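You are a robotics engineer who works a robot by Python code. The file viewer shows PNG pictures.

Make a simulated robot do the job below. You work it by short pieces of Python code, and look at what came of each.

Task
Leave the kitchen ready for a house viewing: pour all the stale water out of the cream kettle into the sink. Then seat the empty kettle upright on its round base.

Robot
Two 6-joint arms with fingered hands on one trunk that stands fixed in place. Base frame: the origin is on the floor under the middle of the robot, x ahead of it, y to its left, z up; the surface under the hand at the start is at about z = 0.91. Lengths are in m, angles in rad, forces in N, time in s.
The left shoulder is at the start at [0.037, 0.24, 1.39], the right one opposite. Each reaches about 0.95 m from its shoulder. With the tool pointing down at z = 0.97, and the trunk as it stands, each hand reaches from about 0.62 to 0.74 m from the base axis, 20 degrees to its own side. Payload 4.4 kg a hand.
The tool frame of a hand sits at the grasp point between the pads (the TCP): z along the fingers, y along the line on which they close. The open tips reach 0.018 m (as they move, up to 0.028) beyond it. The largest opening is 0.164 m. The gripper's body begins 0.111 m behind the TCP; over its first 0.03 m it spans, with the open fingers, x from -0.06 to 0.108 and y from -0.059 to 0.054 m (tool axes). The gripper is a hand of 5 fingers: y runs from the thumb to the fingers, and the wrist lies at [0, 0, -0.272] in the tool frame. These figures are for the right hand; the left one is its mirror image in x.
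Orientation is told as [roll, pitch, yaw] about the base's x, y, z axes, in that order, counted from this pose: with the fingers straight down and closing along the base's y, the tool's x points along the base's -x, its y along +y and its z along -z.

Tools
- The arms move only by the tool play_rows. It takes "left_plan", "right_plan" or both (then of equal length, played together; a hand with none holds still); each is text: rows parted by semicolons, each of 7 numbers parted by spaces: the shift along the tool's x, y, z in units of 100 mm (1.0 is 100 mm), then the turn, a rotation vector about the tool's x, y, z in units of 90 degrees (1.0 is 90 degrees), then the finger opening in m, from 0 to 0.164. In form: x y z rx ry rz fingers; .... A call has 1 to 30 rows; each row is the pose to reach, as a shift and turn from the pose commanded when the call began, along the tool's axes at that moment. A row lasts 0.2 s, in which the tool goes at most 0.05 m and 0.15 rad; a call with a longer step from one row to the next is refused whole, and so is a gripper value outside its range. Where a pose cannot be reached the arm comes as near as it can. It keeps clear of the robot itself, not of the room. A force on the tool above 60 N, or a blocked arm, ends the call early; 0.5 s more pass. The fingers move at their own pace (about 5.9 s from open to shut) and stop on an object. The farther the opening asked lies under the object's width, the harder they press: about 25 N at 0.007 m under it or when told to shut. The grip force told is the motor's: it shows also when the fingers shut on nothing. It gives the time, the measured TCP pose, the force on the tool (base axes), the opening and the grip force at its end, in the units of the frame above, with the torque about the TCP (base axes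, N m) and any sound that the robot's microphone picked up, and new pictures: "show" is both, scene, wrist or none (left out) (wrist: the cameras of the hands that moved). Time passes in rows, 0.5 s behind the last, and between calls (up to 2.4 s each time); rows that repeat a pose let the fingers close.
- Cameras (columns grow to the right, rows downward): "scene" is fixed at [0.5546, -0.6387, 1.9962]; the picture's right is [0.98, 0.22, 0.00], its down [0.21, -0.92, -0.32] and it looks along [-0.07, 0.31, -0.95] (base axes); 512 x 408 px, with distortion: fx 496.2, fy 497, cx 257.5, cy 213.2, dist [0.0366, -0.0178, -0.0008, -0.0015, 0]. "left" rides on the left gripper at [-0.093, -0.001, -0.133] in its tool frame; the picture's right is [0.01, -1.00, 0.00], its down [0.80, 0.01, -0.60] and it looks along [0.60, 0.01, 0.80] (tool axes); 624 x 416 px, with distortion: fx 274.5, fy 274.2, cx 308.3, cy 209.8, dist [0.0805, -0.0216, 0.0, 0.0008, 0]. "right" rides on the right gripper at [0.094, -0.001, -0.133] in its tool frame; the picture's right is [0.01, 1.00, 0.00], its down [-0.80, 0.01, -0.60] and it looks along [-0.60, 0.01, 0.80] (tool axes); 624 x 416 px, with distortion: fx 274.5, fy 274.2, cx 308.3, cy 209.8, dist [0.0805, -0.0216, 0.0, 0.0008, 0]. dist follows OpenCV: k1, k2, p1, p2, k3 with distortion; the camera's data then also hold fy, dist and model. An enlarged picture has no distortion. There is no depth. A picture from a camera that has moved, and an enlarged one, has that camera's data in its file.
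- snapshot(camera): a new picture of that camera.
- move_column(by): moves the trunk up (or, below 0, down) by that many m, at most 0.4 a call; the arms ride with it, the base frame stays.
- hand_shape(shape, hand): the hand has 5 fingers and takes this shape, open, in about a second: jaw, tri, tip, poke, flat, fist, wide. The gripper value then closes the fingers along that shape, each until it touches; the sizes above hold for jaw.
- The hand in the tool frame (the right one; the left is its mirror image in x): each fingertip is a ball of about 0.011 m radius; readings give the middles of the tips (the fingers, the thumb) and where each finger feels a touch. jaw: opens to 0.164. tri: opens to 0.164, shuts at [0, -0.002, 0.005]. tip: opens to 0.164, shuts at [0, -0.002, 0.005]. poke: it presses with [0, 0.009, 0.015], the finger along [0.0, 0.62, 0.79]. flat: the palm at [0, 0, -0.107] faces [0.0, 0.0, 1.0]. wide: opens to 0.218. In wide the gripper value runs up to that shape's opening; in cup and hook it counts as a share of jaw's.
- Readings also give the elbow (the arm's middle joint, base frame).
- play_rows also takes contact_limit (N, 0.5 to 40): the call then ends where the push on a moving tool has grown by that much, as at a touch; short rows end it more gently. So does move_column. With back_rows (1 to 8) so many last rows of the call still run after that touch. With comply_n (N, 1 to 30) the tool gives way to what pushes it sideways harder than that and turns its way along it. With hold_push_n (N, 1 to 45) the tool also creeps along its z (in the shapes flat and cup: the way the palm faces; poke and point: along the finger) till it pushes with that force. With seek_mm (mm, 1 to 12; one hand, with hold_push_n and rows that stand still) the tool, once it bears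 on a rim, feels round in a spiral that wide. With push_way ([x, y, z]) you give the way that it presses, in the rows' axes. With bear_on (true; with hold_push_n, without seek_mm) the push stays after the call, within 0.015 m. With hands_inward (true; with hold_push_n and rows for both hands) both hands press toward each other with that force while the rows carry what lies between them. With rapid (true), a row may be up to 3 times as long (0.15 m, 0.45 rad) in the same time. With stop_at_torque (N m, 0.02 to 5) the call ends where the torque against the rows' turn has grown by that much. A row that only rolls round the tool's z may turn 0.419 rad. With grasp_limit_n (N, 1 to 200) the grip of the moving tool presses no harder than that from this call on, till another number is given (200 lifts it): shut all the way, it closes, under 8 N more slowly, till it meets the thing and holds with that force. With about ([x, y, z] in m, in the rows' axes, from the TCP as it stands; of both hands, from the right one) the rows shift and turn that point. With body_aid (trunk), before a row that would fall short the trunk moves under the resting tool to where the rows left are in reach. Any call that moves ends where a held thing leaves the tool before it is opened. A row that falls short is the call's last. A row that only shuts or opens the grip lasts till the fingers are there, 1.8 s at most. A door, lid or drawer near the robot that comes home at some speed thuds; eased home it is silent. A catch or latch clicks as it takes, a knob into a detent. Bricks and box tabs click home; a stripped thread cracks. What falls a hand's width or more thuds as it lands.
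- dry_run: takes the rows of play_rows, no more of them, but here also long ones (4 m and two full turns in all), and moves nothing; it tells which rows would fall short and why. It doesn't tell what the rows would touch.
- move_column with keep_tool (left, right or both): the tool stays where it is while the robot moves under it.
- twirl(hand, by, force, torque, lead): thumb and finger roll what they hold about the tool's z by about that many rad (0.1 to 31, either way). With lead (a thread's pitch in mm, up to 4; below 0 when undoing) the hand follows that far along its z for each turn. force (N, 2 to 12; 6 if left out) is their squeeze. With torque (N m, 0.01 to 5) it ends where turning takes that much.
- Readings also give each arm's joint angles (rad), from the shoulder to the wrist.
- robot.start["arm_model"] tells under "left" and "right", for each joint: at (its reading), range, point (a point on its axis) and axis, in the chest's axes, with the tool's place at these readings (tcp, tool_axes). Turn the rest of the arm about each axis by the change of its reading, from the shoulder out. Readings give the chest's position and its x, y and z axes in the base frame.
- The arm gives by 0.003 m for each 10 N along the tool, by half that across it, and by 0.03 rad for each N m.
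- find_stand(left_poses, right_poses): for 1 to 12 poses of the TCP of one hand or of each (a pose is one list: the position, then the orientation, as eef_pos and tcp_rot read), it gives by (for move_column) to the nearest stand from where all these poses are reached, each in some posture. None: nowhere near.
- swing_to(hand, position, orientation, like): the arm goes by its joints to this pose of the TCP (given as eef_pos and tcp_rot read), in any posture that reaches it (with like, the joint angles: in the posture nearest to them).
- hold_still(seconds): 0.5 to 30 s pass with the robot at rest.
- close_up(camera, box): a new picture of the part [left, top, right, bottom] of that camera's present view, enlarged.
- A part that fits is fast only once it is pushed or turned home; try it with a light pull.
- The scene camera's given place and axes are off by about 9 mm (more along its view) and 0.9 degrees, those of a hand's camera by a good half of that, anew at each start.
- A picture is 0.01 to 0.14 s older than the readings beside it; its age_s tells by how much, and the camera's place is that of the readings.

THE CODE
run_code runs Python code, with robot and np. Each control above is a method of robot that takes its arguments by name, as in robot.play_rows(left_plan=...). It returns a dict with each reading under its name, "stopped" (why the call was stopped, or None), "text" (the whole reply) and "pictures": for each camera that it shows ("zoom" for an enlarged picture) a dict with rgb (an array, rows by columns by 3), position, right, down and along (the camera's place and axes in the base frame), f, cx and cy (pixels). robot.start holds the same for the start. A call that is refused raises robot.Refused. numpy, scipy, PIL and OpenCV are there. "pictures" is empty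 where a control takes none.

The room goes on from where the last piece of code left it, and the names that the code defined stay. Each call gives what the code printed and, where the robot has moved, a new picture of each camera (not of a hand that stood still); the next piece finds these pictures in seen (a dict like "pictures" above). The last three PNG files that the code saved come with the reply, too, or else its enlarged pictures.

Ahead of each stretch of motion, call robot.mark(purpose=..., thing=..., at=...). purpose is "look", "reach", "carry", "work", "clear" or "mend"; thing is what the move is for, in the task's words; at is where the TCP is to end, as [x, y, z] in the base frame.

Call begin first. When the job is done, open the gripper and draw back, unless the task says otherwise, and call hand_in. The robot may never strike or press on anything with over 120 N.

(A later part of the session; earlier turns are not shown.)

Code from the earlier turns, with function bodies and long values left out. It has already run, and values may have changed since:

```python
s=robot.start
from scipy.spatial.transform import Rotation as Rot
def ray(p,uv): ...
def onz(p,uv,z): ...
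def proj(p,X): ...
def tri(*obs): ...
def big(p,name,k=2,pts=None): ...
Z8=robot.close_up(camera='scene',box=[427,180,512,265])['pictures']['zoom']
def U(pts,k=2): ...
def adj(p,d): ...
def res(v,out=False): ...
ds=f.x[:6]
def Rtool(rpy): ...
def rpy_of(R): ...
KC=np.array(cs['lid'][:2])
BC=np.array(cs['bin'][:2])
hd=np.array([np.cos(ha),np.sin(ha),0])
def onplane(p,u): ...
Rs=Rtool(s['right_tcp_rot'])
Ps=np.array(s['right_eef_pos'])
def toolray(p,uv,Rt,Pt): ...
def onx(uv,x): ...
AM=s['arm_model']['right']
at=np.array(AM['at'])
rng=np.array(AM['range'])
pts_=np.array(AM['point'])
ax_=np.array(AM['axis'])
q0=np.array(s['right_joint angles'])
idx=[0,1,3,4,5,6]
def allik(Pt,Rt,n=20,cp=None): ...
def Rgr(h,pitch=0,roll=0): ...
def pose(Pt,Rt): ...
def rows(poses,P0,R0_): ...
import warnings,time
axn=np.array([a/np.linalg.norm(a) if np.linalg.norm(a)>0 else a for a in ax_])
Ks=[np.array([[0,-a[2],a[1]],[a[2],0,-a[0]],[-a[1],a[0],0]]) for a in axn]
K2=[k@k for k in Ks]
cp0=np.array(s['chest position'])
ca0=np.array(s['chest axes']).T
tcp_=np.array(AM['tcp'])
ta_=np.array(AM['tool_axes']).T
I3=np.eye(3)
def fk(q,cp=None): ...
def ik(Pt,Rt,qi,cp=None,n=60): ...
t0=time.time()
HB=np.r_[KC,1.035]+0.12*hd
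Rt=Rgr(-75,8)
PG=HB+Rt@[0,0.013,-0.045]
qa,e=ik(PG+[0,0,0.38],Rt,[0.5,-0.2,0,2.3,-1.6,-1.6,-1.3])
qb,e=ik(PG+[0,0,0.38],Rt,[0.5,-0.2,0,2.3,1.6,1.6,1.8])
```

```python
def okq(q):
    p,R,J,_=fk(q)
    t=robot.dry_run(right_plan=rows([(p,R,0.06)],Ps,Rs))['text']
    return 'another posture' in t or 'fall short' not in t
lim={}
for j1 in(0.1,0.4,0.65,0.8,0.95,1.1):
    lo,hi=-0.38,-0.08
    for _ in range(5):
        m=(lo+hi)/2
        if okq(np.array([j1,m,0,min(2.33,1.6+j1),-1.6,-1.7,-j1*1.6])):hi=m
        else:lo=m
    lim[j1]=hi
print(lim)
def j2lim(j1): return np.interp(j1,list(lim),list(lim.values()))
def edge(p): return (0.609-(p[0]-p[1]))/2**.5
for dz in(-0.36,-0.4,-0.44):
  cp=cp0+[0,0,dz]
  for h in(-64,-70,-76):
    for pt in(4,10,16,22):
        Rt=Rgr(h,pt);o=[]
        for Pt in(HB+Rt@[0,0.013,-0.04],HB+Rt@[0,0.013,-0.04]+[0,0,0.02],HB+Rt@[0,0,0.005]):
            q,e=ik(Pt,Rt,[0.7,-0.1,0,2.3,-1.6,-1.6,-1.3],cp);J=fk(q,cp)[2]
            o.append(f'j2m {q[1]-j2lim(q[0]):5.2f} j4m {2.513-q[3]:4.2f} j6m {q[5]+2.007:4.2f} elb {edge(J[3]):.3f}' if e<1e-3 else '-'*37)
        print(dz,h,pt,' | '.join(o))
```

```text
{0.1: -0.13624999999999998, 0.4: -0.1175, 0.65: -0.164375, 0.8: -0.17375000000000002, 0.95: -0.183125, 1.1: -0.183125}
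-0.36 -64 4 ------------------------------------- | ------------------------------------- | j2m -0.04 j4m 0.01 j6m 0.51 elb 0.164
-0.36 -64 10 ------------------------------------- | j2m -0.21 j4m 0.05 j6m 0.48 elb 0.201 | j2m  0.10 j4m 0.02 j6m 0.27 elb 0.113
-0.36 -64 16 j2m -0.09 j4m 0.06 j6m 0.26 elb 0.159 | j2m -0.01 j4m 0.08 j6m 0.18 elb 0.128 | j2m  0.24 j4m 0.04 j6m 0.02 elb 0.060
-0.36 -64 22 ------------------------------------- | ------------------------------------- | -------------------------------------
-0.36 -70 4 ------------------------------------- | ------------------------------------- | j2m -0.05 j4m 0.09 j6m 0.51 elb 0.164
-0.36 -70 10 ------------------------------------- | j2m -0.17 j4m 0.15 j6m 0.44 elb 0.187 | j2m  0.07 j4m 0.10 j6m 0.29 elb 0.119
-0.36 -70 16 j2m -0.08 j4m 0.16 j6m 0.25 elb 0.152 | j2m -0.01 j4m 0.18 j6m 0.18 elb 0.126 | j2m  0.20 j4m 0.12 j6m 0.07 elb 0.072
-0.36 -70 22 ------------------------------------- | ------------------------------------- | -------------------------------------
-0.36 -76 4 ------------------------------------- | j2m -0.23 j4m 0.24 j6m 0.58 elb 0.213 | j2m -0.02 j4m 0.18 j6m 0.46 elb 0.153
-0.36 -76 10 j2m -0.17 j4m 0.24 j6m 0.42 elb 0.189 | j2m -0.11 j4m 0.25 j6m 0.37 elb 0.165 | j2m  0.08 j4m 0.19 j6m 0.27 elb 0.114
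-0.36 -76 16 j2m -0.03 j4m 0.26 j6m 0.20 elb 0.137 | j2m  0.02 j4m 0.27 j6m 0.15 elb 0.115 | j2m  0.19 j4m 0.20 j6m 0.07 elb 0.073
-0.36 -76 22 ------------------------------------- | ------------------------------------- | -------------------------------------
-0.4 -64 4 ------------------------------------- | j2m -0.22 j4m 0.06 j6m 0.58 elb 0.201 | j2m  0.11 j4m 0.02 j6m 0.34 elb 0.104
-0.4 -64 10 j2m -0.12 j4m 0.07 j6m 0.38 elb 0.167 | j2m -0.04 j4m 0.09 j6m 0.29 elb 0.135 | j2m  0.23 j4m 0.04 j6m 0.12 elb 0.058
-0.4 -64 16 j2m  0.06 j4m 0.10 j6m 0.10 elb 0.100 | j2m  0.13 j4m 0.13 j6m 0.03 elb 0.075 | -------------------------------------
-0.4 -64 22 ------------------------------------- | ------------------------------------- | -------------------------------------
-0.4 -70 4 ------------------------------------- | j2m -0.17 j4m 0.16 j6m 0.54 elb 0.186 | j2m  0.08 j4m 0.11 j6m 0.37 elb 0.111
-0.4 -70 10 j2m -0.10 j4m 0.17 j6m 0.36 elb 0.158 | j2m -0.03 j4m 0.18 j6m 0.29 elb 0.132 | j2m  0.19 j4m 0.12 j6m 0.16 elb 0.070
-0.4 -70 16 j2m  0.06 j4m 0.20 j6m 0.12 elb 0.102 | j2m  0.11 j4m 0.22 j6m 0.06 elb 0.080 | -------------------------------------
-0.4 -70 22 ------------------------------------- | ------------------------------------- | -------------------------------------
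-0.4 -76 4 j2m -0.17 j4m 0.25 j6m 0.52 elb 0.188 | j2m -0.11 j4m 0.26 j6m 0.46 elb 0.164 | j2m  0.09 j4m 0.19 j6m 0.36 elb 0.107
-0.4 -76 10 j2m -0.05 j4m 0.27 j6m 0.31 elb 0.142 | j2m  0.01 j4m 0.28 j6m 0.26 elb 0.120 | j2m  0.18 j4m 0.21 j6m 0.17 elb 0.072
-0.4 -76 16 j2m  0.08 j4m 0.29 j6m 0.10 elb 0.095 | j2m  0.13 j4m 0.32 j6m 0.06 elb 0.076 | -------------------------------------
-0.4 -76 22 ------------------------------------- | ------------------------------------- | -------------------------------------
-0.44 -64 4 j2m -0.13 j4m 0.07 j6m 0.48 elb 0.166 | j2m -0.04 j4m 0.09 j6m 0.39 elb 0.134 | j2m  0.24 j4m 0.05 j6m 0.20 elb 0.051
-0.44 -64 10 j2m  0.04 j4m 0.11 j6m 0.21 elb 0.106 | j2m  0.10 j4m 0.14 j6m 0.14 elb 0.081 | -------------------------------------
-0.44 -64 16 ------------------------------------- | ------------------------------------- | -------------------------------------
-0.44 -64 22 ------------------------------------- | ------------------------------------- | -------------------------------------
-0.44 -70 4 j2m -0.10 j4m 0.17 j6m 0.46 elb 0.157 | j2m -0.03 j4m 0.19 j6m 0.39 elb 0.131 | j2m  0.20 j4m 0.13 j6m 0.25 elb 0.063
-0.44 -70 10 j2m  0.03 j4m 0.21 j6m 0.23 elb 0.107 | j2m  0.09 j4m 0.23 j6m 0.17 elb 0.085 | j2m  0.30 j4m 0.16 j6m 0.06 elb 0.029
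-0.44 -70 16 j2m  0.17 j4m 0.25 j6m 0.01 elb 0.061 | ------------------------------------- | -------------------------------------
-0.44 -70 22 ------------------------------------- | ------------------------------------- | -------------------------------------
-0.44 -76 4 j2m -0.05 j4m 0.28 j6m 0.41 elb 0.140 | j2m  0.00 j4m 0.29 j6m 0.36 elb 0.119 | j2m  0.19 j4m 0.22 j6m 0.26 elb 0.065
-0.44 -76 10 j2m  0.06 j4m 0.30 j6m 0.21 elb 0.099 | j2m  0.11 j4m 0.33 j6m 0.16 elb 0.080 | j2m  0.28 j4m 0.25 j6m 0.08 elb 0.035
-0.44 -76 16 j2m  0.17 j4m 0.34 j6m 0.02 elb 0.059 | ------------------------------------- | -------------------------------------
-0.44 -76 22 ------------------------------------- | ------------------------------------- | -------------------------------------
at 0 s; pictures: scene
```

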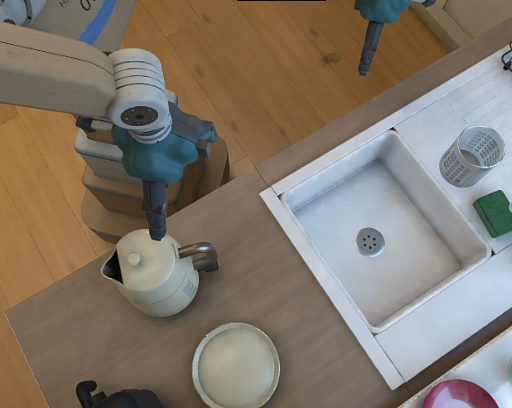

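```python
from scipy.spatial.transform import Slerp
Rg=Rgr(-73,7);G=HB+Rg@[0,0,0.005]
Rp=Rgr(-74,15);PG=HB+Rp@[0,0.015,-0.045]+[0,0,0.008]
DZ=0.39
handpts=np.array([[0,-0.111,0.018],[0.054,0.105,0.018],[-0.054,0.105,0.018],[0.108,0,-0.12]])
Rm=Rgr(-15,18);Pm=np.array([0.33,-0.36,1.43])+0.272*Rm[:,2]
qm,e=ik(Pm,Rm,[0.3,1.0,0,2.25,-0.3,-1,0.5]);print(Pm,qm,e)
for t in np.linspace(0,1,11):
    p,R,J,_=fk(q0+(qm-q0)*t);print(round(t,1),p.round(2),R[:,2].round(2),J[3].round(2),(p+handpts@R.T)[:,2].min().round(3))
def check(path,q,dz,every=1):
    cp=cp0+[0,0,dz]
    for i,(Pt,Rt,*_) in enumerate(path):
        q,e=ik(Pt,Rt,q,cp);J=fk(q,cp)[2]
        seg=[J[3]+(J[5]-J[3])*t for t in np.linspace(0,1,12)]
        cl=min(np.hypot(max(edge(p),0),max(p[2]-0.915,0)) for p in seg)
        if i%every==0 or i==len(path)-1: print(i,Pt.round(3),q[idx].round(2),f'e {e:.3f} j2m {q[1]-j2lim(q[0]):.2f} forearm-counter {cl:.3f}')
    return q
def wristpath(Pa,Ra,Pb,Rb,n,g):
    Wa=Pa-0.272*Ra[:,2];Wb=Pb-0.272*Rb[:,2];sl=Slerp([0,1],Rot.from_matrix([Ra,Rb]));out=[]
    for t in np.linspace(0,1,n+1)[1:]:
        u=t*t*(3-2*t);R=sl(u).as_matrix();out.append((Wa+(Wb-Wa)*u+0.272*R[:,2],R,g))
    return out
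q=check(wristpath(Pm,Rm,PG+[0,0,DZ],Rp,18,0.05),qm,0,3)
q=check(wristpath(PG,Rp,G,Rg,6,0.05),q,-DZ)
# kettle frame: origin bottom centre, x to the handle, z up
def Rk(az,tilt=0): return (Rot.from_euler('z',az,degrees=True)*Rot.from_euler('y',-tilt,degrees=True)).as_matrix()
K0=np.r_[KC,0.91];RK0=Rk(28.3)
Rkt=RK0.T@Rg;Pkt=RK0.T@(G-K0);LIP=np.array([-0.077,0,0.207])
def from_k(Pk,R): return Pk+R@Pkt,R@Rkt
def from_lip(L,az,tilt):
    R=Rk(az,tilt);return from_k(np.array(L)-R@LIP,R)
for dz in(-0.2,-0.14):
    print('trunk',dz)
    a=(G+[0,0,DZ+dz],Rg)
    b=from_lip([0.70,-0.30,1.13],78,35)
    qq=check(wristpath(*a,*b,8,0),q,dz,2)
    qq=check([from_lip([0.70,-0.30+0.03*min(1,(t-35)/50),max(0.975,0.96+0.207*np.cos(np.radians(t)))],78,t) for t in range(35,131,10)],qq,dz)
    for az in(50,65,80): check([from_k(np.r_[BC,0.925],Rk(az))],q,dz)
```

```text
[ 0.5799 -0.427   1.3459] [ 0.3225  1.269   0.      2.3229  0.4736 -1.3449 -0.5355] 1.8198432485648514e-06
0.0 [ 0.33 -0.35  1.23] [ 0.01  0.   -1.  ] [ 0.07 -0.45  1.67] 1.207
0.1 [ 0.39 -0.28  1.24] [ 0.22  0.29 -0.93] [ 0.06 -0.48  1.64] 1.196
0.2 [ 0.44 -0.23  1.29] [ 0.42  0.51 -0.75] [ 0.05 -0.51  1.61] 1.231
0.3 [ 0.48 -0.21  1.35] [ 0.6   0.62 -0.51] [ 0.05 -0.54  1.58] 1.297
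0.4 [ 0.52 -0.22  1.41] [ 0.75  0.61 -0.25] [ 0.05 -0.56  1.54] 1.338
0.5 [ 0.55 -0.25  1.46] [ 0.86  0.5  -0.04] [ 0.05 -0.58  1.5 ] 1.357
0.6 [ 0.57 -0.3   1.48] [0.94 0.33 0.09] [ 0.06 -0.59  1.46] 1.368
0.7 [ 0.59 -0.35  1.48] [0.98 0.13 0.12] [ 0.07 -0.59  1.42] 1.364
0.8 [ 0.59 -0.39  1.46] [ 1.   -0.06  0.05] [ 0.08 -0.59  1.38] 1.344
0.9 [ 0.59 -0.42  1.41] [ 0.98 -0.19 -0.11] [ 0.1  -0.59  1.34] 1.313
1.0 [ 0.58 -0.43  1.35] [ 0.92 -0.25 -0.31] [ 0.12 -0.57  1.3 ] 1.28
0 [ 0.579 -0.427  1.347] [ 0.33  1.26  2.33  0.47 -1.37 -0.54] e 0.000 j2m 1.38 forearm-counter 0.379
3 [ 0.571 -0.429  1.358] [ 0.45  1.06  2.35  0.33 -1.63 -0.64] e 0.000 j2m 1.19 forearm-counter 0.335
6 [ 0.547 -0.429  1.379] [ 0.62  0.73  2.38 -0.07 -1.98 -0.91] e 0.000 j2m 0.89 forearm-counter 0.281
9 [ 0.506 -0.419  1.404] [ 0.77  0.35  2.37 -0.73 -2.01 -1.32] e 0.034 j2m 0.52 forearm-counter 0.256
12 [ 0.459 -0.399  1.426] [ 0.87  0.05  2.32 -1.28 -1.97 -1.54] e 0.000 j2m 0.22 forearm-counter 0.266
15 [ 0.423 -0.379  1.441] [ 0.93 -0.13  2.26 -1.59 -1.86 -1.56] e 0.000 j2m 0.05 forearm-counter 0.291
17 [ 0.414 -0.373  1.445] [ 0.94 -0.17  2.25 -1.66 -1.84 -1.56] e 0.000 j2m 0.02 forearm-counter 0.297
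0 [ 0.414 -0.377  1.053] [ 0.92 -0.16  2.26 -1.65 -1.83 -1.55] e 0.000 j2m 0.02 forearm-counter 0.110
1 [ 0.414 -0.387  1.049] [ 0.89 -0.15  2.28 -1.62 -1.8  -1.54] e 0.000 j2m 0.03 forearm-counter 0.107
2 [ 0.414 -0.399  1.044] [ 0.84 -0.13  2.31 -1.58 -1.77 -1.53] e 0.000 j2m 0.05 forearm-counter 0.101
3 [ 0.414 -0.411  1.04 ] [ 0.79 -0.1   2.34 -1.55 -1.74 -1.5 ] e 0.000 j2m 0.07 forearm-counter 0.096
4 [ 0.413 -0.42   1.036] [ 0.75 -0.08  2.35 -1.52 -1.72 -1.49] e 0.000 j2m 0.09 forearm-counter 0.091
5 [ 0.413 -0.424  1.034] [ 0.73 -0.07  2.36 -1.5  -1.71 -1.48] e 0.000 j2m 0.10 forearm-counter 0.089
trunk -0.2
0 [ 0.43  -0.414  1.219] [ 0.73 -0.1   2.34 -1.48 -1.7  -1.43] e 0.000 j2m 0.07 forearm-counter 0.113
2 [ 0.533 -0.34   1.192] [ 0.76 -0.22  2.16 -1.31 -1.63 -1.16] e 0.000 j2m -0.05 forearm-counter 0.150
4 [ 0.659 -0.217  1.173] [ 0.83 -0.28  1.9  -1.03 -1.49 -0.82] e 0.000 j2m -0.11 forearm-counter 0.168
6 [ 0.737 -0.114  1.174] [ 0.91 -0.28  1.68 -0.83 -1.31 -0.6 ] e 0.000 j2m -0.10 forearm-counter 0.170
7 [ 0.748 -0.098  1.175] [ 0.93 -0.28  1.64 -0.8  -1.28 -0.57] e 0.000 j2m -0.10 forearm-counter 0.170
0 [ 0.748 -0.098  1.174] [ 0.93 -0.28  1.64 -0.8  -1.28 -0.57] e 0.000 j2m -0.10 forearm-counter 0.171
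1 [ 0.746 -0.102  1.187] [ 0.94 -0.24  1.68 -0.71 -1.33 -0.44] e 0.000 j2m -0.06 forearm-counter 0.160
2 [ 0.742 -0.113  1.192] [ 0.94 -0.2   1.73 -0.62 -1.36 -0.3 ] e 0.000 j2m -0.02 forearm-counter 0.146
3 [ 0.738 -0.129  1.19 ] [ 0.9  -0.15  1.8  -0.52 -1.37 -0.17] e 0.000 j2m 0.03 forearm-counter 0.128
4 [ 0.732 -0.149  1.182] [ 0.85 -0.08  1.87 -0.41 -1.37 -0.02] e 0.000 j2m 0.09 forearm-counter 0.108
5 [ 0.725 -0.174  1.166] [ 0.77 -0.01  1.94 -0.3  -1.34  0.15] e 0.000 j2m 0.17 forearm-counter 0.086
6 [ 0.718 -0.207  1.177] [ 0.75  0.15  1.99 -0.14 -1.36  0.36] e 0.000 j2m 0.32 forearm-counter 0.051
7 [ 0.711 -0.243  1.186] [ 0.71  0.32  2.04  0.02 -1.34  0.59] e 0.000 j2m 0.48 forearm-counter 0.038
8 [ 0.703 -0.279  1.188] [ 0.65  0.49  2.06  0.16 -1.25  0.85] e 0.000 j2m 0.65 forearm-counter 0.045
9 [ 0.695 -0.315  1.183] [ 0.56  0.65  2.07  0.27 -1.12  1.1 ] e 0.000 j2m 0.80 forearm-counter 0.054
0 [ 0.587 -0.531  1.049] [ 0.31  0.49  2.03 -0.65 -1.42 -0.72] e 0.000 j2m 0.61 forearm-counter 0.019
0 [ 0.561 -0.513  1.049] [ 0.1   0.75  2.24 -0.33 -1.31 -0.62] e 0.000 j2m 0.88 forearm-counter 0.033
0 [ 0.532 -0.502  1.049] [-0.21  1.27  2.33 -0.18 -1.04 -0.13] e 0.000 j2m 1.41 forearm-counter 0.164
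trunk -0.14
0 [ 0.43  -0.414  1.277] [ 0.72 -0.1   2.34 -1.48 -1.69 -1.43] e 0.000 j2m 0.07 forearm-counter 0.138
2 [ 0.533 -0.34   1.233] [ 0.7  -0.26  2.17 -1.32 -1.58 -1.13] e 0.000 j2m -0.09 forearm-counter 0.183
4 [ 0.659 -0.217  1.192] [ 0.72 -0.34  1.9  -1.07 -1.38 -0.79] e 0.000 j2m -0.17 forearm-counter 0.208
6 [ 0.737 -0.114  1.176] [ 0.78 -0.34  1.68 -0.89 -1.18 -0.57] e 0.000 j2m -0.17 forearm-counter 0.210
7 [ 0.748 -0.098  1.175] [ 0.79 -0.34  1.64 -0.86 -1.14 -0.54] e 0.000 j2m -0.17 forearm-counter 0.210
0 [ 0.748 -0.098  1.174] [ 0.79 -0.34  1.64 -0.86 -1.14 -0.54] e 0.000 j2m -0.17 forearm-counter 0.210
1 [ 0.746 -0.102  1.187] [ 0.8  -0.31  1.69 -0.77 -1.19 -0.42] e 0.000 j2m -0.13 forearm-counter 0.200
2 [ 0.742 -0.113  1.192] [ 0.79 -0.27  1.74 -0.67 -1.22 -0.3 ] e 0.000 j2m -0.09 forearm-counter 0.187
3 [ 0.738 -0.129  1.19 ] [ 0.76 -0.21  1.81 -0.57 -1.23 -0.17] e 0.000 j2m -0.04 forearm-counter 0.171
4 [ 0.732 -0.149  1.182] [ 0.71 -0.15  1.87 -0.46 -1.22 -0.03] e 0.000 j2m 0.02 forearm-counter 0.151
5 [ 0.725 -0.174  1.166] [ 0.63 -0.07  1.93 -0.34 -1.19  0.13] e 0.000 j2m 0.09 forearm-counter 0.131
6 [ 0.718 -0.207  1.177] [ 0.61  0.07  1.99 -0.18 -1.22  0.33] e 0.000 j2m 0.23 forearm-counter 0.095
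7 [ 0.711 -0.243  1.186] [ 0.58  0.24  2.03 -0.03 -1.2   0.56] e 0.000 j2m 0.39 forearm-counter 0.070
8 [ 0.703 -0.279  1.188] [ 0.52  0.41  2.06  0.1  -1.12  0.81] e 0.000 j2m 0.55 forearm-counter 0.065
9 [ 0.695 -0.315  1.183] [ 0.44  0.57  2.06  0.19 -1.    1.06] e 0.000 j2m 0.69 forearm-counter 0.075
0 [ 0.587 -0.531  1.049] [ 0.22  0.4   1.96 -0.75 -1.28 -0.64] e 0.000 j2m 0.53 forearm-counter 0.061
0 [ 0.561 -0.513  1.049] [ 0.02  0.6   2.16 -0.47 -1.14 -0.61] e 0.000 j2m 0.73 forearm-counter 0.080
0 [ 0.532 -0.502  1.049] [-0.23  0.97  2.25 -0.31 -0.91 -0.32] e 0.000 j2m 1.11 forearm-counter 0.143
at 0 s; pictures: none, as the robot has not moved
```

```python
from scipy.optimize import minimize
qp,e=ik(PG+[0,0,DZ],Rp,[0.9,-0.15,0,2.25,-1.6,-1.8,-1.5]);print(qp,e)
def cost(v):
    qm=np.zeros(7);qm[idx]=v;c=0;pp=None
    for a,b in((q0,qm),(qm,qp)):
        for t in np.linspace(0,1,9):
            p,R,J,_=fk(a+(b-a)*t)
            if pp is not None:c+=np.linalg.norm(p-pp[0])+0.1*np.linalg.norm(Rot.from_matrix(R@pp[1].T).as_rotvec())
            pp=(p,R)
        c+=0.03*np.linalg.norm(b-a)
    return c
r=minimize(cost,[0.35,0.9,2.28,-0.2,-1.3,-0.6],bounds=[(-1,2),(0,0.95),(1.2,2.4),(-2,2),(-1.8,-0.6),(-2.5,2.5)]);print(r.x,r.fun,cost((q0+0.6*(qp-q0))[idx]))
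qm=np.zeros(7);qm[idx]=r.x
for a,b in((q0,qm),(qm,qp)):
    for t in np.linspace(0,1,9):
        p,R,J,_=fk(a+(b-a)*t);print(round(t,2),p.round(2),R[:,2].round(2),J[3].round(2),(p+handpts@R.T)[:,2].min().round(3))
qg,e=ik(G,Rg,qp,cp0-[0,0,DZ])
for dz in(-0.14,):
    print('trunk',dz)
    a=(G+[0,0,DZ+dz],Rg)
    b=from_lip([0.73,-0.28,1.13],105,35)
    qq=check(wristpath(*a,*b,8,0),qg,dz,1)
    qq=check([from_lip([0.73,-0.28+0.03*min(1,(t-35)/50),max(0.975,0.96+0.207*np.cos(np.radians(t)))],105,t) for t in range(35,131,10)],qq,dz)
```

```text
[ 0.938  -0.1658  0.      2.2508 -1.6586 -1.843  -1.5578] 1.9954249712186417e-06
[-0.0349  0.      2.0746 -2.     -0.6     0.115 ] 1.3157271620747 1.760805457011705
0.0 [ 0.33 -0.35  1.23] [ 0.01  0.   -1.  ] [ 0.07 -0.45  1.67] 1.207
0.12 [ 0.4  -0.32  1.21] [ 0.26  0.28 -0.92] [ 0.06 -0.53  1.59] 1.175
0.25 [ 0.47 -0.29  1.23] [ 0.5   0.5  -0.71] [ 0.05 -0.58  1.5 ] 1.189
0.38 [ 0.52 -0.27  1.26] [ 0.69  0.61 -0.39] [ 0.04 -0.6   1.39] 1.205
0.5 [ 0.55 -0.28  1.29] [ 0.81  0.58 -0.04] [ 0.04 -0.58  1.28] 1.19
0.62 [ 0.57 -0.3   1.32] [0.87 0.41 0.28] [ 0.03 -0.53  1.18] 1.187
0.75 [ 0.57 -0.34  1.34] [0.85 0.13 0.51] [ 0.03 -0.45  1.1 ] 1.184
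0.88 [ 0.55 -0.37  1.33] [ 0.76 -0.2   0.61] [ 0.03 -0.35  1.05] 1.172
1.0 [ 0.51 -0.39  1.31] [ 0.63 -0.52  0.58] [ 0.04 -0.24  1.03] 1.149
0.0 [ 0.51 -0.39  1.31] [ 0.63 -0.52  0.58] [ 0.04 -0.24  1.03] 1.149
0.12 [ 0.49 -0.4   1.36] [ 0.47 -0.63  0.61] [ 0.08 -0.23  1.03] 1.203
0.25 [ 0.47 -0.42  1.4 ] [ 0.32 -0.74  0.59] [ 0.12 -0.22  1.04] 1.245
0.38 [ 0.45 -0.42  1.43] [ 0.2  -0.84  0.5 ] [ 0.16 -0.21  1.06] 1.276
0.5 [ 0.43 -0.43  1.44] [ 0.13 -0.92  0.37] [ 0.2  -0.2   1.08] 1.298
0.62 [ 0.42 -0.43  1.45] [ 0.09 -0.97  0.22] [ 0.23 -0.18  1.1 ] 1.316
0.75 [ 0.41 -0.42  1.45] [ 0.11 -0.99  0.05] [ 0.26 -0.17  1.13] 1.333
0.88 [ 0.41 -0.4   1.44] [ 0.17 -0.98 -0.11] [ 0.29 -0.15  1.16] 1.351
1.0 [ 0.41 -0.37  1.44] [ 0.27 -0.93 -0.26] [ 0.31 -0.14  1.19] 1.371
trunk -0.14
0 [ 0.431 -0.416  1.275] [ 0.72 -0.08  2.35 -1.45 -1.71 -1.44] e 0.000 j2m 0.09 forearm-counter 0.133
1 [ 0.478 -0.392  1.252] [ 0.7  -0.11  2.32 -1.3  -1.7  -1.34] e 0.000 j2m 0.05 forearm-counter 0.141
2 [ 0.539 -0.347  1.224] [ 0.67 -0.15  2.28 -1.08 -1.66 -1.22] e 0.000 j2m 0.01 forearm-counter 0.151
3 [ 0.598 -0.284  1.199] [ 0.64 -0.19  2.22 -0.84 -1.57 -1.11] e 0.000 j2m -0.02 forearm-counter 0.163
4 [ 0.642 -0.211  1.183] [ 0.61 -0.21  2.16 -0.59 -1.46 -1.05] e 0.000 j2m -0.05 forearm-counter 0.171
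5 [ 0.668 -0.144  1.176] [ 0.6  -0.23  2.11 -0.38 -1.35 -1.02] e 0.000 j2m -0.07 forearm-counter 0.177
6 [ 0.679 -0.096  1.175] [ 0.59 -0.24  2.07 -0.22 -1.28 -1.03] e 0.000 j2m -0.08 forearm-counter 0.179
7 [ 0.681 -0.078  1.175] [ 0.59 -0.24  2.06 -0.16 -1.25 -1.03] e 0.000 j2m -0.09 forearm-counter 0.179
0 [ 0.681 -0.078  1.174] [ 0.59 -0.24  2.06 -0.16 -1.25 -1.03] e 0.000 j2m -0.09 forearm-counter 0.180
1 [ 0.684 -0.082  1.187] [ 0.63 -0.15  2.06 -0.07 -1.31 -0.82] e 0.000 j2m 0.01 forearm-counter 0.151
2 [ 0.688 -0.093  1.192] [ 0.66 -0.04  2.05  0.05 -1.33 -0.6 ] e 0.000 j2m 0.12 forearm-counter 0.122
3 [ 0.694 -0.108  1.19 ] [ 0.65  0.07  2.03  0.18 -1.3  -0.39] e 0.000 j2m 0.24 forearm-counter 0.097
4 [ 0.701 -0.129  1.182] [ 0.63  0.19  2.01  0.32 -1.23 -0.2 ] e 0.000 j2m 0.35 forearm-counter 0.079
5 [ 0.709 -0.153  1.166] [ 0.58  0.3   1.96  0.46 -1.12 -0.04] e 0.000 j2m 0.45 forearm-counter 0.069
6 [ 0.718 -0.186  1.177] [ 0.59  0.45  1.91  0.62 -1.03  0.14] e 0.000 j2m 0.60 forearm-counter 0.085
7 [ 0.727 -0.221  1.186] [ 0.58  0.58  1.84  0.8  -0.91  0.27] e 0.000 j2m 0.73 forearm-counter 0.105
8 [ 0.737 -0.256  1.188] [ 0.57  0.68  1.76  0.98 -0.8   0.33] e 0.000 j2m 0.83 forearm-counter 0.121
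9 [ 0.746 -0.292  1.183] [ 0.55  0.75  1.65  1.19 -0.7   0.33] e 0.000 j2m 0.89 forearm-counter 0.132
at 0 s; pictures: none, as the robot has not moved
```

```python
for v in([0.45,0.8,2.15,-0.2,-1.5,-0.8],[0.4,0.6,2.05,-0.6,-1.2,-0.6],[0.3,0.3,2.0,-1.1,-1.0,-0.4]):
  qm=np.zeros(7);qm[idx]=v;print(v,cost(v))
  for a,b in((q0,qm),(qm,qp)):
    for t in np.linspace(0,1,7):
        p,R,J,_=fk(a+(b-a)*t);print(round(t,2),p.round(2),R[:,2].round(2),J[3].round(2),(p+handpts@R.T)[:,2].min().round(3))
print(robot.dry_run(right_plan=rows([(PG+[0,0,DZ],Rp,0.06)],Ps,Rs))['text'])
print(robot.dry_run(right_plan=rows([(G+[0,0,DZ],Rg,0.06)],Ps,Rs))['text'])
print(robot.find_stand(right_poses=[pose(PG,Rp),pose(G,Rg)])['text'])
```

```text
[0.45, 0.8, 2.15, -0.2, -1.5, -0.8] 1.6977360593428374
0.0 [ 0.33 -0.35  1.23] [ 0.01  0.   -1.  ] [ 0.07 -0.45  1.67] 1.207
0.17 [ 0.45 -0.26  1.28] [ 0.43  0.46 -0.78] [ 0.05 -0.52  1.6 ] 1.236
0.33 [ 0.53 -0.23  1.41] [ 0.74  0.62 -0.26] [ 0.05 -0.57  1.52] 1.334
0.5 [ 0.58 -0.3   1.52] [0.87 0.42 0.24] [ 0.07 -0.59  1.42] 1.387
0.67 [ 0.6  -0.41  1.56] [ 0.88 -0.01  0.47] [ 0.1  -0.59  1.33] 1.405
0.83 [ 0.61 -0.5   1.49] [ 0.85 -0.42  0.32] [ 0.14 -0.55  1.25] 1.355
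1.0 [ 0.61 -0.5   1.37] [ 0.79 -0.6  -0.1 ] [ 0.19 -0.48  1.18] 1.272
0.0 [ 0.61 -0.5   1.37] [ 0.79 -0.6  -0.1 ] [ 0.19 -0.48  1.18] 1.272
0.17 [ 0.6  -0.49  1.4 ] [ 0.73 -0.69 -0.02] [ 0.23 -0.43  1.16] 1.296
0.33 [ 0.57 -0.47  1.43] [ 0.64 -0.77  0.02] [ 0.26 -0.38  1.15] 1.318
0.5 [ 0.54 -0.46  1.45] [ 0.54 -0.84  0.01] [ 0.28 -0.32  1.15] 1.336
0.67 [ 0.5  -0.43  1.45] [ 0.44 -0.9  -0.04] [ 0.3  -0.26  1.16] 1.351
0.83 [ 0.46 -0.41  1.45] [ 0.35 -0.93 -0.14] [ 0.31 -0.2   1.17] 1.362
1.0 [ 0.41 -0.37  1.44] [ 0.27 -0.93 -0.26] [ 0.31 -0.14  1.19] 1.371
[0.4, 0.6, 2.05, -0.6, -1.2, -0.6] 1.6290811683881756
0.0 [ 0.33 -0.35  1.23] [ 0.01  0.   -1.  ] [ 0.07 -0.45  1.67] 1.207
0.17 [ 0.44 -0.27  1.27] [ 0.42  0.43 -0.8 ] [ 0.05 -0.53  1.59] 1.227
0.33 [ 0.53 -0.25  1.38] [ 0.71  0.63 -0.31] [ 0.05 -0.58  1.5 ] 1.315
0.5 [ 0.58 -0.29  1.49] [0.84 0.5  0.21] [ 0.07 -0.59  1.39] 1.355
0.67 [ 0.6  -0.39  1.53] [0.85 0.11 0.52] [ 0.1  -0.57  1.28] 1.377
0.83 [ 0.62 -0.48  1.49] [ 0.8  -0.35  0.48] [ 0.15 -0.52  1.19] 1.338
1.0 [ 0.63 -0.5   1.37] [ 0.75 -0.64  0.15] [ 0.19 -0.43  1.13] 1.251
0.0 [ 0.63 -0.5   1.37] [ 0.75 -0.64  0.15] [ 0.19 -0.43  1.13] 1.251
0.17 [ 0.6  -0.49  1.41] [ 0.66 -0.73  0.18] [ 0.22 -0.39  1.12] 1.283
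0.33 [ 0.57 -0.47  1.44] [ 0.56 -0.81  0.17] [ 0.25 -0.34  1.12] 1.31
0.5 [ 0.54 -0.45  1.45] [ 0.47 -0.88  0.12] [ 0.28 -0.29  1.13] 1.333
0.67 [ 0.5  -0.43  1.46] [ 0.38 -0.92  0.02] [ 0.29 -0.24  1.15] 1.35
0.83 [ 0.45 -0.4   1.46] [ 0.31 -0.94 -0.11] [ 0.31 -0.19  1.17] 1.362
1.0 [ 0.41 -0.37  1.44] [ 0.27 -0.93 -0.26] [ 0.31 -0.14  1.19] 1.371
[0.3, 0.3, 2.0, -1.1, -1.0, -0.4] 1.5279586407402803
0.0 [ 0.33 -0.35  1.23] [ 0.01  0.   -1.  ] [ 0.07 -0.45  1.67] 1.207
0.17 [ 0.44 -0.28  1.26] [ 0.41  0.42 -0.81] [ 0.05 -0.54  1.58] 1.213
0.33 [ 0.53 -0.26  1.34] [ 0.7   0.63 -0.34] [ 0.05 -0.59  1.46] 1.284
0.5 [ 0.58 -0.3   1.43] [0.83 0.53 0.18] [ 0.07 -0.59  1.33] 1.305
0.67 [ 0.6  -0.37  1.47] [0.83 0.15 0.54] [ 0.1  -0.55  1.21] 1.317
0.83 [ 0.61 -0.45  1.44] [ 0.75 -0.32  0.57] [ 0.13 -0.46  1.12] 1.28
1.0 [ 0.6  -0.47  1.33] [ 0.66 -0.69  0.29] [ 0.16 -0.34  1.07] 1.199
0.0 [ 0.6  -0.47  1.33] [ 0.66 -0.69  0.29] [ 0.16 -0.34  1.07] 1.199
0.17 [ 0.58 -0.46  1.38] [ 0.55 -0.78  0.29] [ 0.2  -0.31  1.08] 1.244
0.33 [ 0.55 -0.45  1.42] [ 0.45 -0.86  0.25] [ 0.23 -0.28  1.09] 1.283
0.5 [ 0.51 -0.44  1.44] [ 0.36 -0.92  0.16] [ 0.26 -0.24  1.11] 1.313
0.67 [ 0.48 -0.42  1.45] [ 0.3  -0.95  0.04] [ 0.28 -0.21  1.13] 1.337
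0.83 [ 0.44 -0.4   1.45] [ 0.26 -0.96 -0.1 ] [ 0.3  -0.17  1.16] 1.356
1.0 [ 0.41 -0.37  1.44] [ 0.27 -0.93 -0.26] [ 0.31 -0.14  1.19] 1.371
right hand would fall short: row 1 (row 1: joint 2 at its end (1 is at the shoulder); short by 0.202 m and 1.518 rad; another posture of the arm reaches the last pose; with body_aid the robot looks for a place from which the rows are in reach)
right fingertips at the last pose, as now bent (base frame): [[0.499, -0.343, 1.404], [0.501, -0.35, 1.432], [0.503, -0.357, 1.459], [0.505, -0.364, 1.487], [0.319, -0.403, 1.445]]
right hand would fall short: row 1 (row 1: joint 2 at its end (1 is at the shoulder); short by 0.172 m and 1.414 rad; another posture of the arm reaches the last pose; with body_aid the robot looks for a place from which the rows are in reach)
right fingertips at the last pose, as now bent (base frame): [[0.499, -0.398, 1.383], [0.5, -0.401, 1.412], [0.501, -0.404, 1.44], [0.502, -0.408, 1.468], [0.319, -0.455, 1.426]]
by: -0.4
at 0 s; pictures: scene
```

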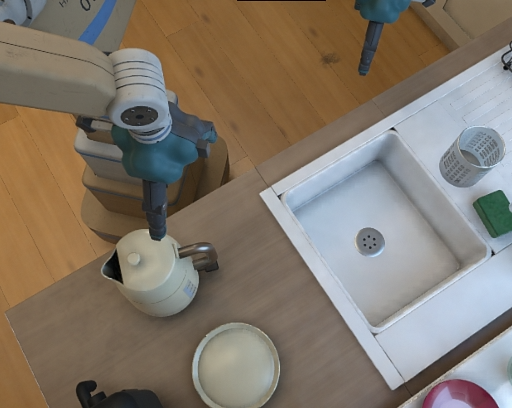

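```python
def dev(v):
    qm=np.zeros(7);qm[idx]=v;ps=np.array([fk(q0+(qm-q0)*t)[0] for t in np.linspace(0,1,13)])
    d=ps[-1]-ps[0];t=np.clip((ps-ps[0])@d/(d@d),0,1)
    return np.linalg.norm(ps-ps[0]-np.outer(t,d),axis=1).max()
def c2(v):
    qm=np.zeros(7);qm[idx]=v;p,R,_,_=fk(qm)
    return cost(v)+200*max(0,dev(v)-0.165)**2+200*max(0,1.31-p[2])**2+10*max(0,R[2,2])**2
r=minimize(c2,[0.25,0.7,2.2,0,-1.2,-0.6],bounds=[(-1,2),(0.1,0.9),(1.2,2.38),(-2,2),(-1.8,-0.8),(-2.5,2.5)]);print(r.x,cost(r.x),dev(r.x))
qm=np.zeros(7);qm[idx]=r.x;mz=9
for a,b in((q0,qm),(qm,qp)):
    for t in np.linspace(0,1,9):
        p,R,J,_=fk(a+(b-a)*t);z=(p+handpts@R.T)[:,2].min();mz=min(mz,z);print(round(t,2),p.round(2),R[:,2].round(2),J[3].round(2),z.round(3))
def show(r):
    for k in('stopped','time_s','right_eef_pos','right_tcp_rot','right_ft_force','right_wrist_torque','right_finger_gap','right_grip_force','right_fingertips','right_joint angles','right_elbow','chest position'):
        print(k,r.get(k))
    for k in r:
        if k not in s: print('*',k,r[k])
if mz>1.17 and dev(r.x)<0.19:
    Pm,Rm,_,_=fk(qm)
    robot.mark(purpose='reach',thing='cream kettle',at=[float(v) for v in G])
    try:
        last=robot.swing_to(hand='right',position=[float(v) for v in Pm],orientation=[float(v) for v in rpy_of(Rm)],like=[float(v) for v in qm]);print(last['text'])
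    except robot.Refused as e: print('refused',e)
```

```text
[ 0.0228  0.9     2.38   -0.0147 -0.8184 -0.3466] 1.4516309193379522 0.15616983310829602
0.0 [ 0.33 -0.35  1.23] [ 0.01  0.   -1.  ] [ 0.07 -0.45  1.67] 1.207
0.12 [ 0.38 -0.28  1.23] [ 0.19  0.34 -0.92] [ 0.06 -0.5   1.62] 1.176
0.25 [ 0.42 -0.23  1.26] [ 0.37  0.6  -0.71] [ 0.06 -0.54  1.57] 1.197
0.38 [ 0.46 -0.2   1.31] [ 0.55  0.72 -0.43] [ 0.05 -0.58  1.5 ] 1.252
0.5 [ 0.5  -0.21  1.35] [ 0.7   0.7  -0.15] [ 0.05 -0.59  1.43] 1.272
0.62 [ 0.53 -0.24  1.38] [0.83 0.56 0.06] [ 0.05 -0.6   1.36] 1.274
0.75 [ 0.55 -0.29  1.39] [0.92 0.36 0.17] [ 0.05 -0.58  1.29] 1.266
0.88 [ 0.57 -0.33  1.36] [0.98 0.15 0.15] [ 0.05 -0.56  1.22] 1.241
1.0 [ 0.57 -0.35  1.31] [ 1.   -0.01  0.02] [ 0.06 -0.52  1.16] 1.203
0.0 [ 0.57 -0.35  1.31] [ 1.   -0.01  0.02] [ 0.06 -0.52  1.16] 1.203
0.12 [ 0.58 -0.38  1.36] [ 0.97 -0.18  0.15] [ 0.1  -0.49  1.14] 1.236
0.25 [ 0.58 -0.41  1.4 ] [ 0.9  -0.37  0.24] [ 0.14 -0.45  1.12] 1.269
0.38 [ 0.57 -0.43  1.44] [ 0.79 -0.54  0.28] [ 0.18 -0.4   1.11] 1.299
0.5 [ 0.54 -0.44  1.46] [ 0.67 -0.69  0.26] [ 0.22 -0.35  1.11] 1.322
0.62 [ 0.51 -0.44  1.47] [ 0.55 -0.82  0.19] [ 0.25 -0.3   1.12] 1.338
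0.75 [ 0.48 -0.43  1.46] [ 0.43 -0.9   0.07] [ 0.28 -0.25  1.13] 1.35
0.88 [ 0.45 -0.41  1.46] [ 0.34 -0.94 -0.09] [ 0.3  -0.19  1.16] 1.36
1.0 [ 0.41 -0.37  1.44] [ 0.27 -0.93 -0.26] [ 0.31 -0.14  1.19] 1.371
refused it found no way there; nothing moved
at 0 s; pictures: scene
```

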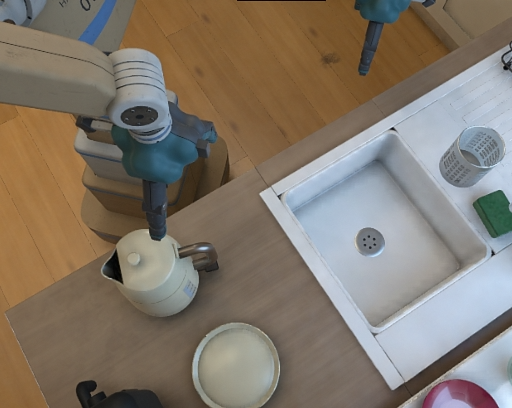

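```python
pf,Rf,_,_=fk(q0);dP=Ps-pf;dR=Rs@Rf.T;print(dP,Rot.from_matrix(dR).as_rotvec())
def fkc(q,cp=None):
    p,R,_,_=fk(q,cp);return p+dP,dR@R
path=[(*fkc(q0+(qm-q0)*t),0.06) for t in np.linspace(0,1,21)[1:]]+[(*fkc(qm+(qp-qm)*t),0.06) for t in np.linspace(0,1,11)[1:]]
print(robot.dry_run(right_plan=rows(path[:20],Ps,Rs))['text'])
print(robot.dry_run(right_plan=rows(path,Ps,Rs))['text'])
print([q.round(2) for q in allik(Pm,Rm,40)])
print(rpy_of(Rm),Rtool(rpy_of(Rm))-Rm)
```

```text
[ 0.0082 -0.0016 -0.0033] [0.0007 0.0057 0.001 ]
right hand would fall short: row 16, 17, 18, 19, 20 (row 16: joint 2 at its end (1 is at the shoulder); short by 0.01 m and 0.052 rad; another posture of the arm reaches the last pose; with body_aid the robot looks for a place from which the rows are in reach)
right fingertips at the last pose, as now bent (base frame): [[0.586, -0.251, 1.296], [0.586, -0.26, 1.323], [0.585, -0.268, 1.35], [0.585, -0.277, 1.377], [0.582, -0.444, 1.278]]
right hand would fall short: row 16, 17, 18, 19, 20, 21, 22, 23, 24, 25, 26, 27, 28, 29, 30 (row 16: joint 2 at its end (1 is at the shoulder); short by 0.01 m and 0.052 rad; another posture of the arm reaches the last pose; with body_aid the robot looks for a place from which the rows are in reach)
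right fingertips at the last pose, as now bent (base frame): [[0.507, -0.344, 1.4], [0.509, -0.352, 1.428], [0.511, -0.359, 1.455], [0.513, -0.366, 1.483], [0.327, -0.404, 1.443]]
[array([ 0.02,  0.9 ,  0.  ,  2.38, -0.01, -0.82, -0.35])]
[ 1.6421 -1.2557 -1.6458] [[-0.      0.     -0.0001]
 [-0.     -0.      0.    ]
 [ 0.0001 -0.      0.    ]]
at 0 s; pictures: scene
```

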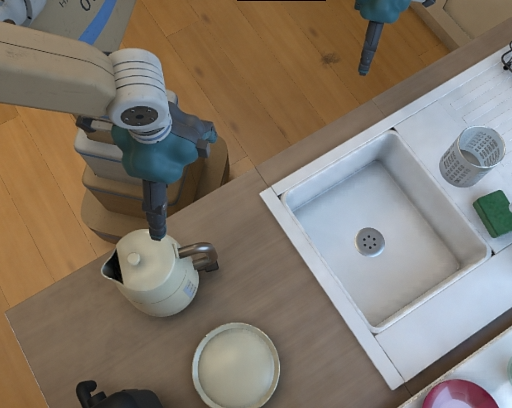

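```python
for j4 in(1.9,2.3):
    o=[]
    for j2 in np.arange(1.0,2.0,0.1):
        _,_,J,A=fk(np.array([0,j2,0,j4,0,0.5,0]));o.append(np.linalg.det(np.cross(A,J[5]-J)[[0,1,3]]))
    print(j4,np.array(o))
def Q(v):
    q=np.zeros(7);q[idx]=v;return q
def c3(v,out=False):
    qa,qb=Q(v[:6]),Q(v[6:]);c=0;pp=None
    for k,(a,b) in enumerate(((q0,qa),(qa,qb),(qb,qp))):
        for t in np.linspace(0,1,7):
            p,R,J,_=fk(a+(b-a)*t);z=(p+handpts@R.T)[:,2].min()
            if pp is not None:c+=np.linalg.norm(p-pp[0])+0.1*np.linalg.norm(Rot.from_matrix(R@pp[1].T).as_rotvec())
            pp=(p,R);c+=100*max(0,(1.2 if k==0 else 1.26)-z)**2+0.3*max(0,R[2,2])**2
            if out:print(k,round(t,2),p.round(2),R[:,2].round(2),J[3].round(2),z.round(3))
        c+=0.03*np.linalg.norm(b-a)
    return c
r=minimize(c3,np.r_[(q0+(qm-q0)*0.35)[idx],qm[idx]],bounds=[(-1,2),(1.8,2.4),(1.6,2.35),(-2,2),(0.4,1.5),(-2.5,2.5),(-1,2),(0.1,0.9),(1.6,2.35),(-2,2),(-1.8,-0.55),(-2.5,2.5)])
print(r.x,c3(r.x,True));qa,qb=Q(r.x[:6]),Q(r.x[6:])
```

```text
1.9 [-0.0263 -0.0241 -0.0217 -0.0191 -0.0164 -0.0134 -0.0104 -0.0073 -0.0041
 -0.0009]
2.3 [-0.013  -0.0119 -0.0107 -0.0094 -0.0081 -0.0066 -0.0051 -0.0036 -0.002
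 -0.0004]
0 0.0 [ 0.33 -0.35  1.23] [ 0.01  0.   -1.  ] [ 0.07 -0.45  1.67] 1.207
0 0.17 [ 0.37 -0.34  1.23] [ 0.05  0.13 -0.99] [ 0.08 -0.45  1.66] 1.2
0 0.33 [ 0.4  -0.33  1.24] [ 0.13  0.24 -0.96] [ 0.08 -0.46  1.66] 1.199
0 0.5 [ 0.44 -0.34  1.26] [ 0.22  0.33 -0.92] [ 0.09 -0.47  1.65] 1.205
0 0.67 [ 0.48 -0.35  1.28] [ 0.33  0.4  -0.86] [ 0.1  -0.47  1.64] 1.217
0 0.83 [ 0.52 -0.37  1.3 ] [ 0.44  0.43 -0.79] [ 0.1  -0.48  1.63] 1.236
0 1.0 [ 0.56 -0.4   1.32] [ 0.56  0.42 -0.71] [ 0.1  -0.49  1.62] 1.259
1 0.0 [ 0.56 -0.4   1.32] [ 0.56  0.42 -0.71] [ 0.1  -0.49  1.62] 1.259
1 0.17 [ 0.6  -0.43  1.33] [ 0.8   0.39 -0.46] [ 0.07 -0.55  1.56] 1.29
1 0.33 [ 0.62 -0.45  1.35] [ 0.94  0.28 -0.2 ] [ 0.05 -0.59  1.47] 1.272
1 0.5 [ 0.63 -0.46  1.37] [0.99 0.11 0.02] [ 0.05 -0.6   1.37] 1.262
1 0.67 [ 0.62 -0.46  1.38] [ 0.98 -0.1   0.15] [ 0.07 -0.58  1.27] 1.26
1 0.83 [ 0.61 -0.45  1.38] [ 0.94 -0.3   0.15] [ 0.11 -0.53  1.19] 1.26
1 1.0 [ 0.59 -0.42  1.37] [ 0.9  -0.43  0.03] [ 0.16 -0.45  1.13] 1.258
2 0.0 [ 0.59 -0.42  1.37] [ 0.9  -0.43  0.03] [ 0.16 -0.45  1.13] 1.258
2 0.17 [ 0.57 -0.43  1.4 ] [ 0.81 -0.57  0.1 ] [ 0.2  -0.4   1.12] 1.287
2 0.33 [ 0.55 -0.44  1.43] [ 0.7  -0.7   0.11] [ 0.23 -0.35  1.12] 1.311
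2 0.5 [ 0.52 -0.44  1.44] [ 0.58 -0.81  0.07] [ 0.26 -0.3   1.12] 1.33
2 0.67 [ 0.49 -0.43  1.45] [ 0.46 -0.89 -0.01] [ 0.29 -0.25  1.14] 1.345
2 0.83 [ 0.45 -0.41  1.45] [ 0.36 -0.93 -0.13] [ 0.3  -0.19  1.16] 1.358
2 1.0 [ 0.41 -0.37  1.44] [ 0.27 -0.93 -0.26] [ 0.31 -0.14  1.19] 1.371
[-0.3518  2.4     1.6882  0.0464  0.6508  0.9818  0.3122  0.6513  2.35
 -0.2757 -1.3203 -0.5605] 1.2581330583601726
at 0 s; pictures: none, as the robot has not moved
```

```python
def sm(t): return t*t*(3-2*t)
cmdP,cmdR=Ps.copy(),Rs.copy()
def steps(path):
    pp,pr=cmdP,cmdR;m=[0,0]
    for p,R,_ in path:
        m=[max(m[0],np.linalg.norm(p-pp)),max(m[1],np.linalg.norm(Rot.from_matrix(R@pr.T).as_rotvec()))];pp,pr=p,R
    return np.array(m)
def dry(path):
    t=robot.dry_run(right_plan=rows(path,cmdP,cmdR))['text'];print('steps',steps(path),t);return 'fall short' not in t
def play(path,**kw):
    global cmdP,cmdR,last
    last=robot.play_rows(right_plan=rows(path,cmdP,cmdR),**kw)
    Pn,Rn=np.array(last['right_eef_pos']),Rtool(last['right_tcp_rot'])
    if last['stopped'] is None: cmdP,cmdR=path[-1][0].copy(),path[-1][1].copy()
    else: cmdP,cmdR=Pn,Rn
    print(last['text']);print('measured-commanded',Pn-cmdP,Rot.from_matrix(Rn@cmdR.T).as_rotvec())
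    return last
def sync(r):
    global cmdP,cmdR
    cmdP,cmdR=np.array(r['right_eef_pos']),Rtool(r['right_tcp_rot'])
path=[(*fkc(q0+(qa-q0)*sm(t)),0.056) for t in np.linspace(0,1,11)[1:]]
if dry(path):
    robot.mark(purpose='reach',thing='cream kettle',at=[float(v) for v in G])
    play(path)
    Pb,Rb=fkc(qb)
    try:
        last=robot.swing_to(hand='right',position=[float(v) for v in Pb],orientation=[float(v) for v in rpy_of(Rb)],like=[float(v) for v in qb]);print(last['text']);sync(last)
    except robot.Refused as e: print('refused',e)
```

```text
steps [0.041  0.1228] every row is in reach
right fingertips at the last pose, as now bent (base frame): [[0.521, -0.311, 1.324], [0.544, -0.314, 1.34], [0.567, -0.317, 1.356], [0.591, -0.32, 1.373], [0.585, -0.487, 1.274]]
time_s: 2.6
left_eef_pos: [0.6543, 0.2424, 0.9403]
left_tcp_rot: [0.002, 0.001, 0.0]
left_ft_force: [0.6, -0.1, -1.0]
left_wrist_torque: [-0.03, 0.03, 0.0]
left_finger_gap: 0.1641
left_grip_force: 0.1
left_shape: jaw
left_fingertips: [[-0.044, 0.0927, 0.0065], [-0.0142, 0.093, 0.0059], [0.0139, 0.0933, 0.0059], [0.0428, 0.0932, 0.0062], [-0.0002, -0.0973, 0.0029]]
left_joint angles: [0.855, 0.216, 0.0, 0.937, 0.25, -1.763, 1.686]
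left_elbow: [0.3213, 0.2724, 1.1821]
right_eef_pos: [0.5735, -0.4012, 1.3129]
right_tcp_rot: [0.516, -0.608, -0.126]
right_ft_force: [0.2, -0.8, -0.8]
right_wrist_torque: [0.02, 0.01, 0.03]
right_finger_gap: 0.0557
right_grip_force: 0.1
right_shape: jaw
right_fingertips: [[0.0428, 0.0391, 0.006], [0.0144, 0.0388, 0.0059], [-0.0139, 0.039, 0.0063], [-0.0427, 0.0384, 0.0068], [-0.0008, -0.042, 0.0034]]
right_joint angles: [-0.358, 2.412, 0.0, 1.679, 0.066, 0.66, 0.967]
right_elbow: [0.1074, -0.4855, 1.6255]
right joints allow a turn about the tool's z of: [2.094, -3.84]
trunk travel left (down, up): [-0.635, 0.107]
chest position: [0.0089, -0.0021, 1.3826]
chest axes: [[1.0, 0.0, -0.009], [0.0, 1.0, 0.0016], [0.009, -0.0016, 1.0]]
measured-commanded [ 0.0026  0.0013 -0.0005] [ 0.0012 -0.0007  0.0053]
refused it found no way there; nothing moved
at 3 s; pictures: scene, right
```

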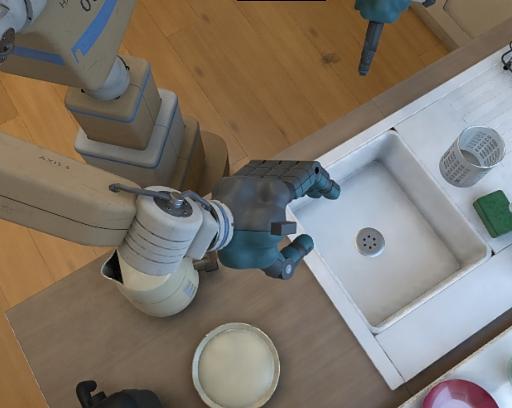

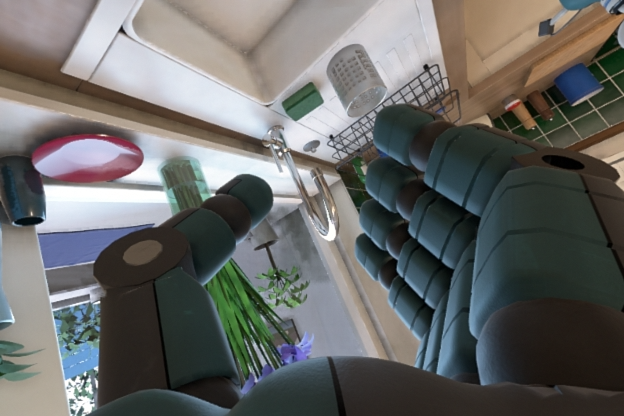

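```python
R1=seen['right'];S1=seen['scene'];st1=last
qn=np.array(last['right_joint angles'])
pf,Rf,_,_=fk(qn);dP=cmdP-pf;dR=cmdR@Rf.T;print(dP,Rot.from_matrix(dR).as_rotvec())
for n in(16,28):
    path=[(*fkc(qn+(qb-qn)*t),0.056) for t in np.linspace(0,1,n+1)[1:]]
    dry(path)
for t in(0.2,0.35,0.5,0.65,0.8,1):
    print(t,(qn+(qb-qn)*t).round(2),robot.dry_run(right_plan=rows([(*fkc(qn+(qb-qn)*t),0.056)],cmdP,cmdR))['text'].split('\n')[0])
print('tap tip',tri((adj(Z8,ds),U((950,268))),(R1,(316,171))))
```

```text
[ 0.0068 -0.0023 -0.0055] [ 0.0022  0.0057 -0.004 ]
steps [0.0188 0.1429] right hand would fall short: row 11, 12, 13, 14, 15, 16 (row 11: joint 2 at its end (1 is at the shoulder); short by 0.003 m and 0.07 rad; another posture of the arm reaches the last pose; with body_aid the robot looks for a place from which the rows are in reach)
right fingertips at the last pose, as now bent (base frame): [[0.617, -0.379, 1.332], [0.612, -0.386, 1.36], [0.608, -0.393, 1.387], [0.604, -0.4, 1.415], [0.575, -0.458, 1.35]]
steps [0.011  0.0822] right hand would fall short: row 19, 20, 21, 22, 23, 24, 25, 26, 27, 28 (row 19: joint 2 at its end (1 is at the shoulder); short by 0.002 m and 0.052 rad; another posture of the arm reaches the last pose; with body_aid the robot looks for a place from which the rows are in reach)
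right fingertips at the last pose, as now bent (base frame): [[0.617, -0.379, 1.332], [0.612, -0.386, 1.36], [0.608, -0.393, 1.387], [0.604, -0.4, 1.415], [0.575, -0.458, 1.35]]
0.2 [-0.22  2.06  0.    1.81 -0.    0.26  0.66] every row is in reach
0.35 [-0.12  1.8   0.    1.91 -0.05 -0.03  0.43] every row is in reach
0.5 [-0.02  1.53  0.    2.01 -0.1  -0.33  0.2 ] right hand would fall short: row 1 (row 1: the arm can't take that pose from this posture; short by 0.06 m and 0.593 rad; another posture of the arm reaches the last pose; with body_aid the robot looks for a place from which the rows are in reach)
0.65 [ 0.08  1.27  0.    2.12 -0.16 -0.63 -0.03] right hand would fall short: row 1 (row 1: the arm can't take that pose from this posture; short by 0.073 m and 0.803 rad; another posture of the arm reaches the last pose; with body_aid the robot looks for a place from which the rows are in reach)
0.8 [ 0.18  1.    0.    2.22 -0.21 -0.92 -0.25] right hand would fall short: row 1 (row 1: the arm can't take that pose from this posture; short by 0.071 m and 0.942 rad; another posture of the arm reaches the last pose; with body_aid the robot looks for a place from which the rows are in reach)
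1 [ 0.31  0.65  0.    2.35 -0.28 -1.32 -0.56] right hand would fall short: row 1 (row 1: the arm can't take that pose from this posture; short by 0.04 m and 0.942 rad; another posture of the arm reaches the last pose; with body_aid the robot looks for a place from which the rows are in reach)
tap tip (array([ 0.9433, -0.2392,  1.1514]), array([0.0021, 0.0021]))
at 3 s; pictures: scene
```

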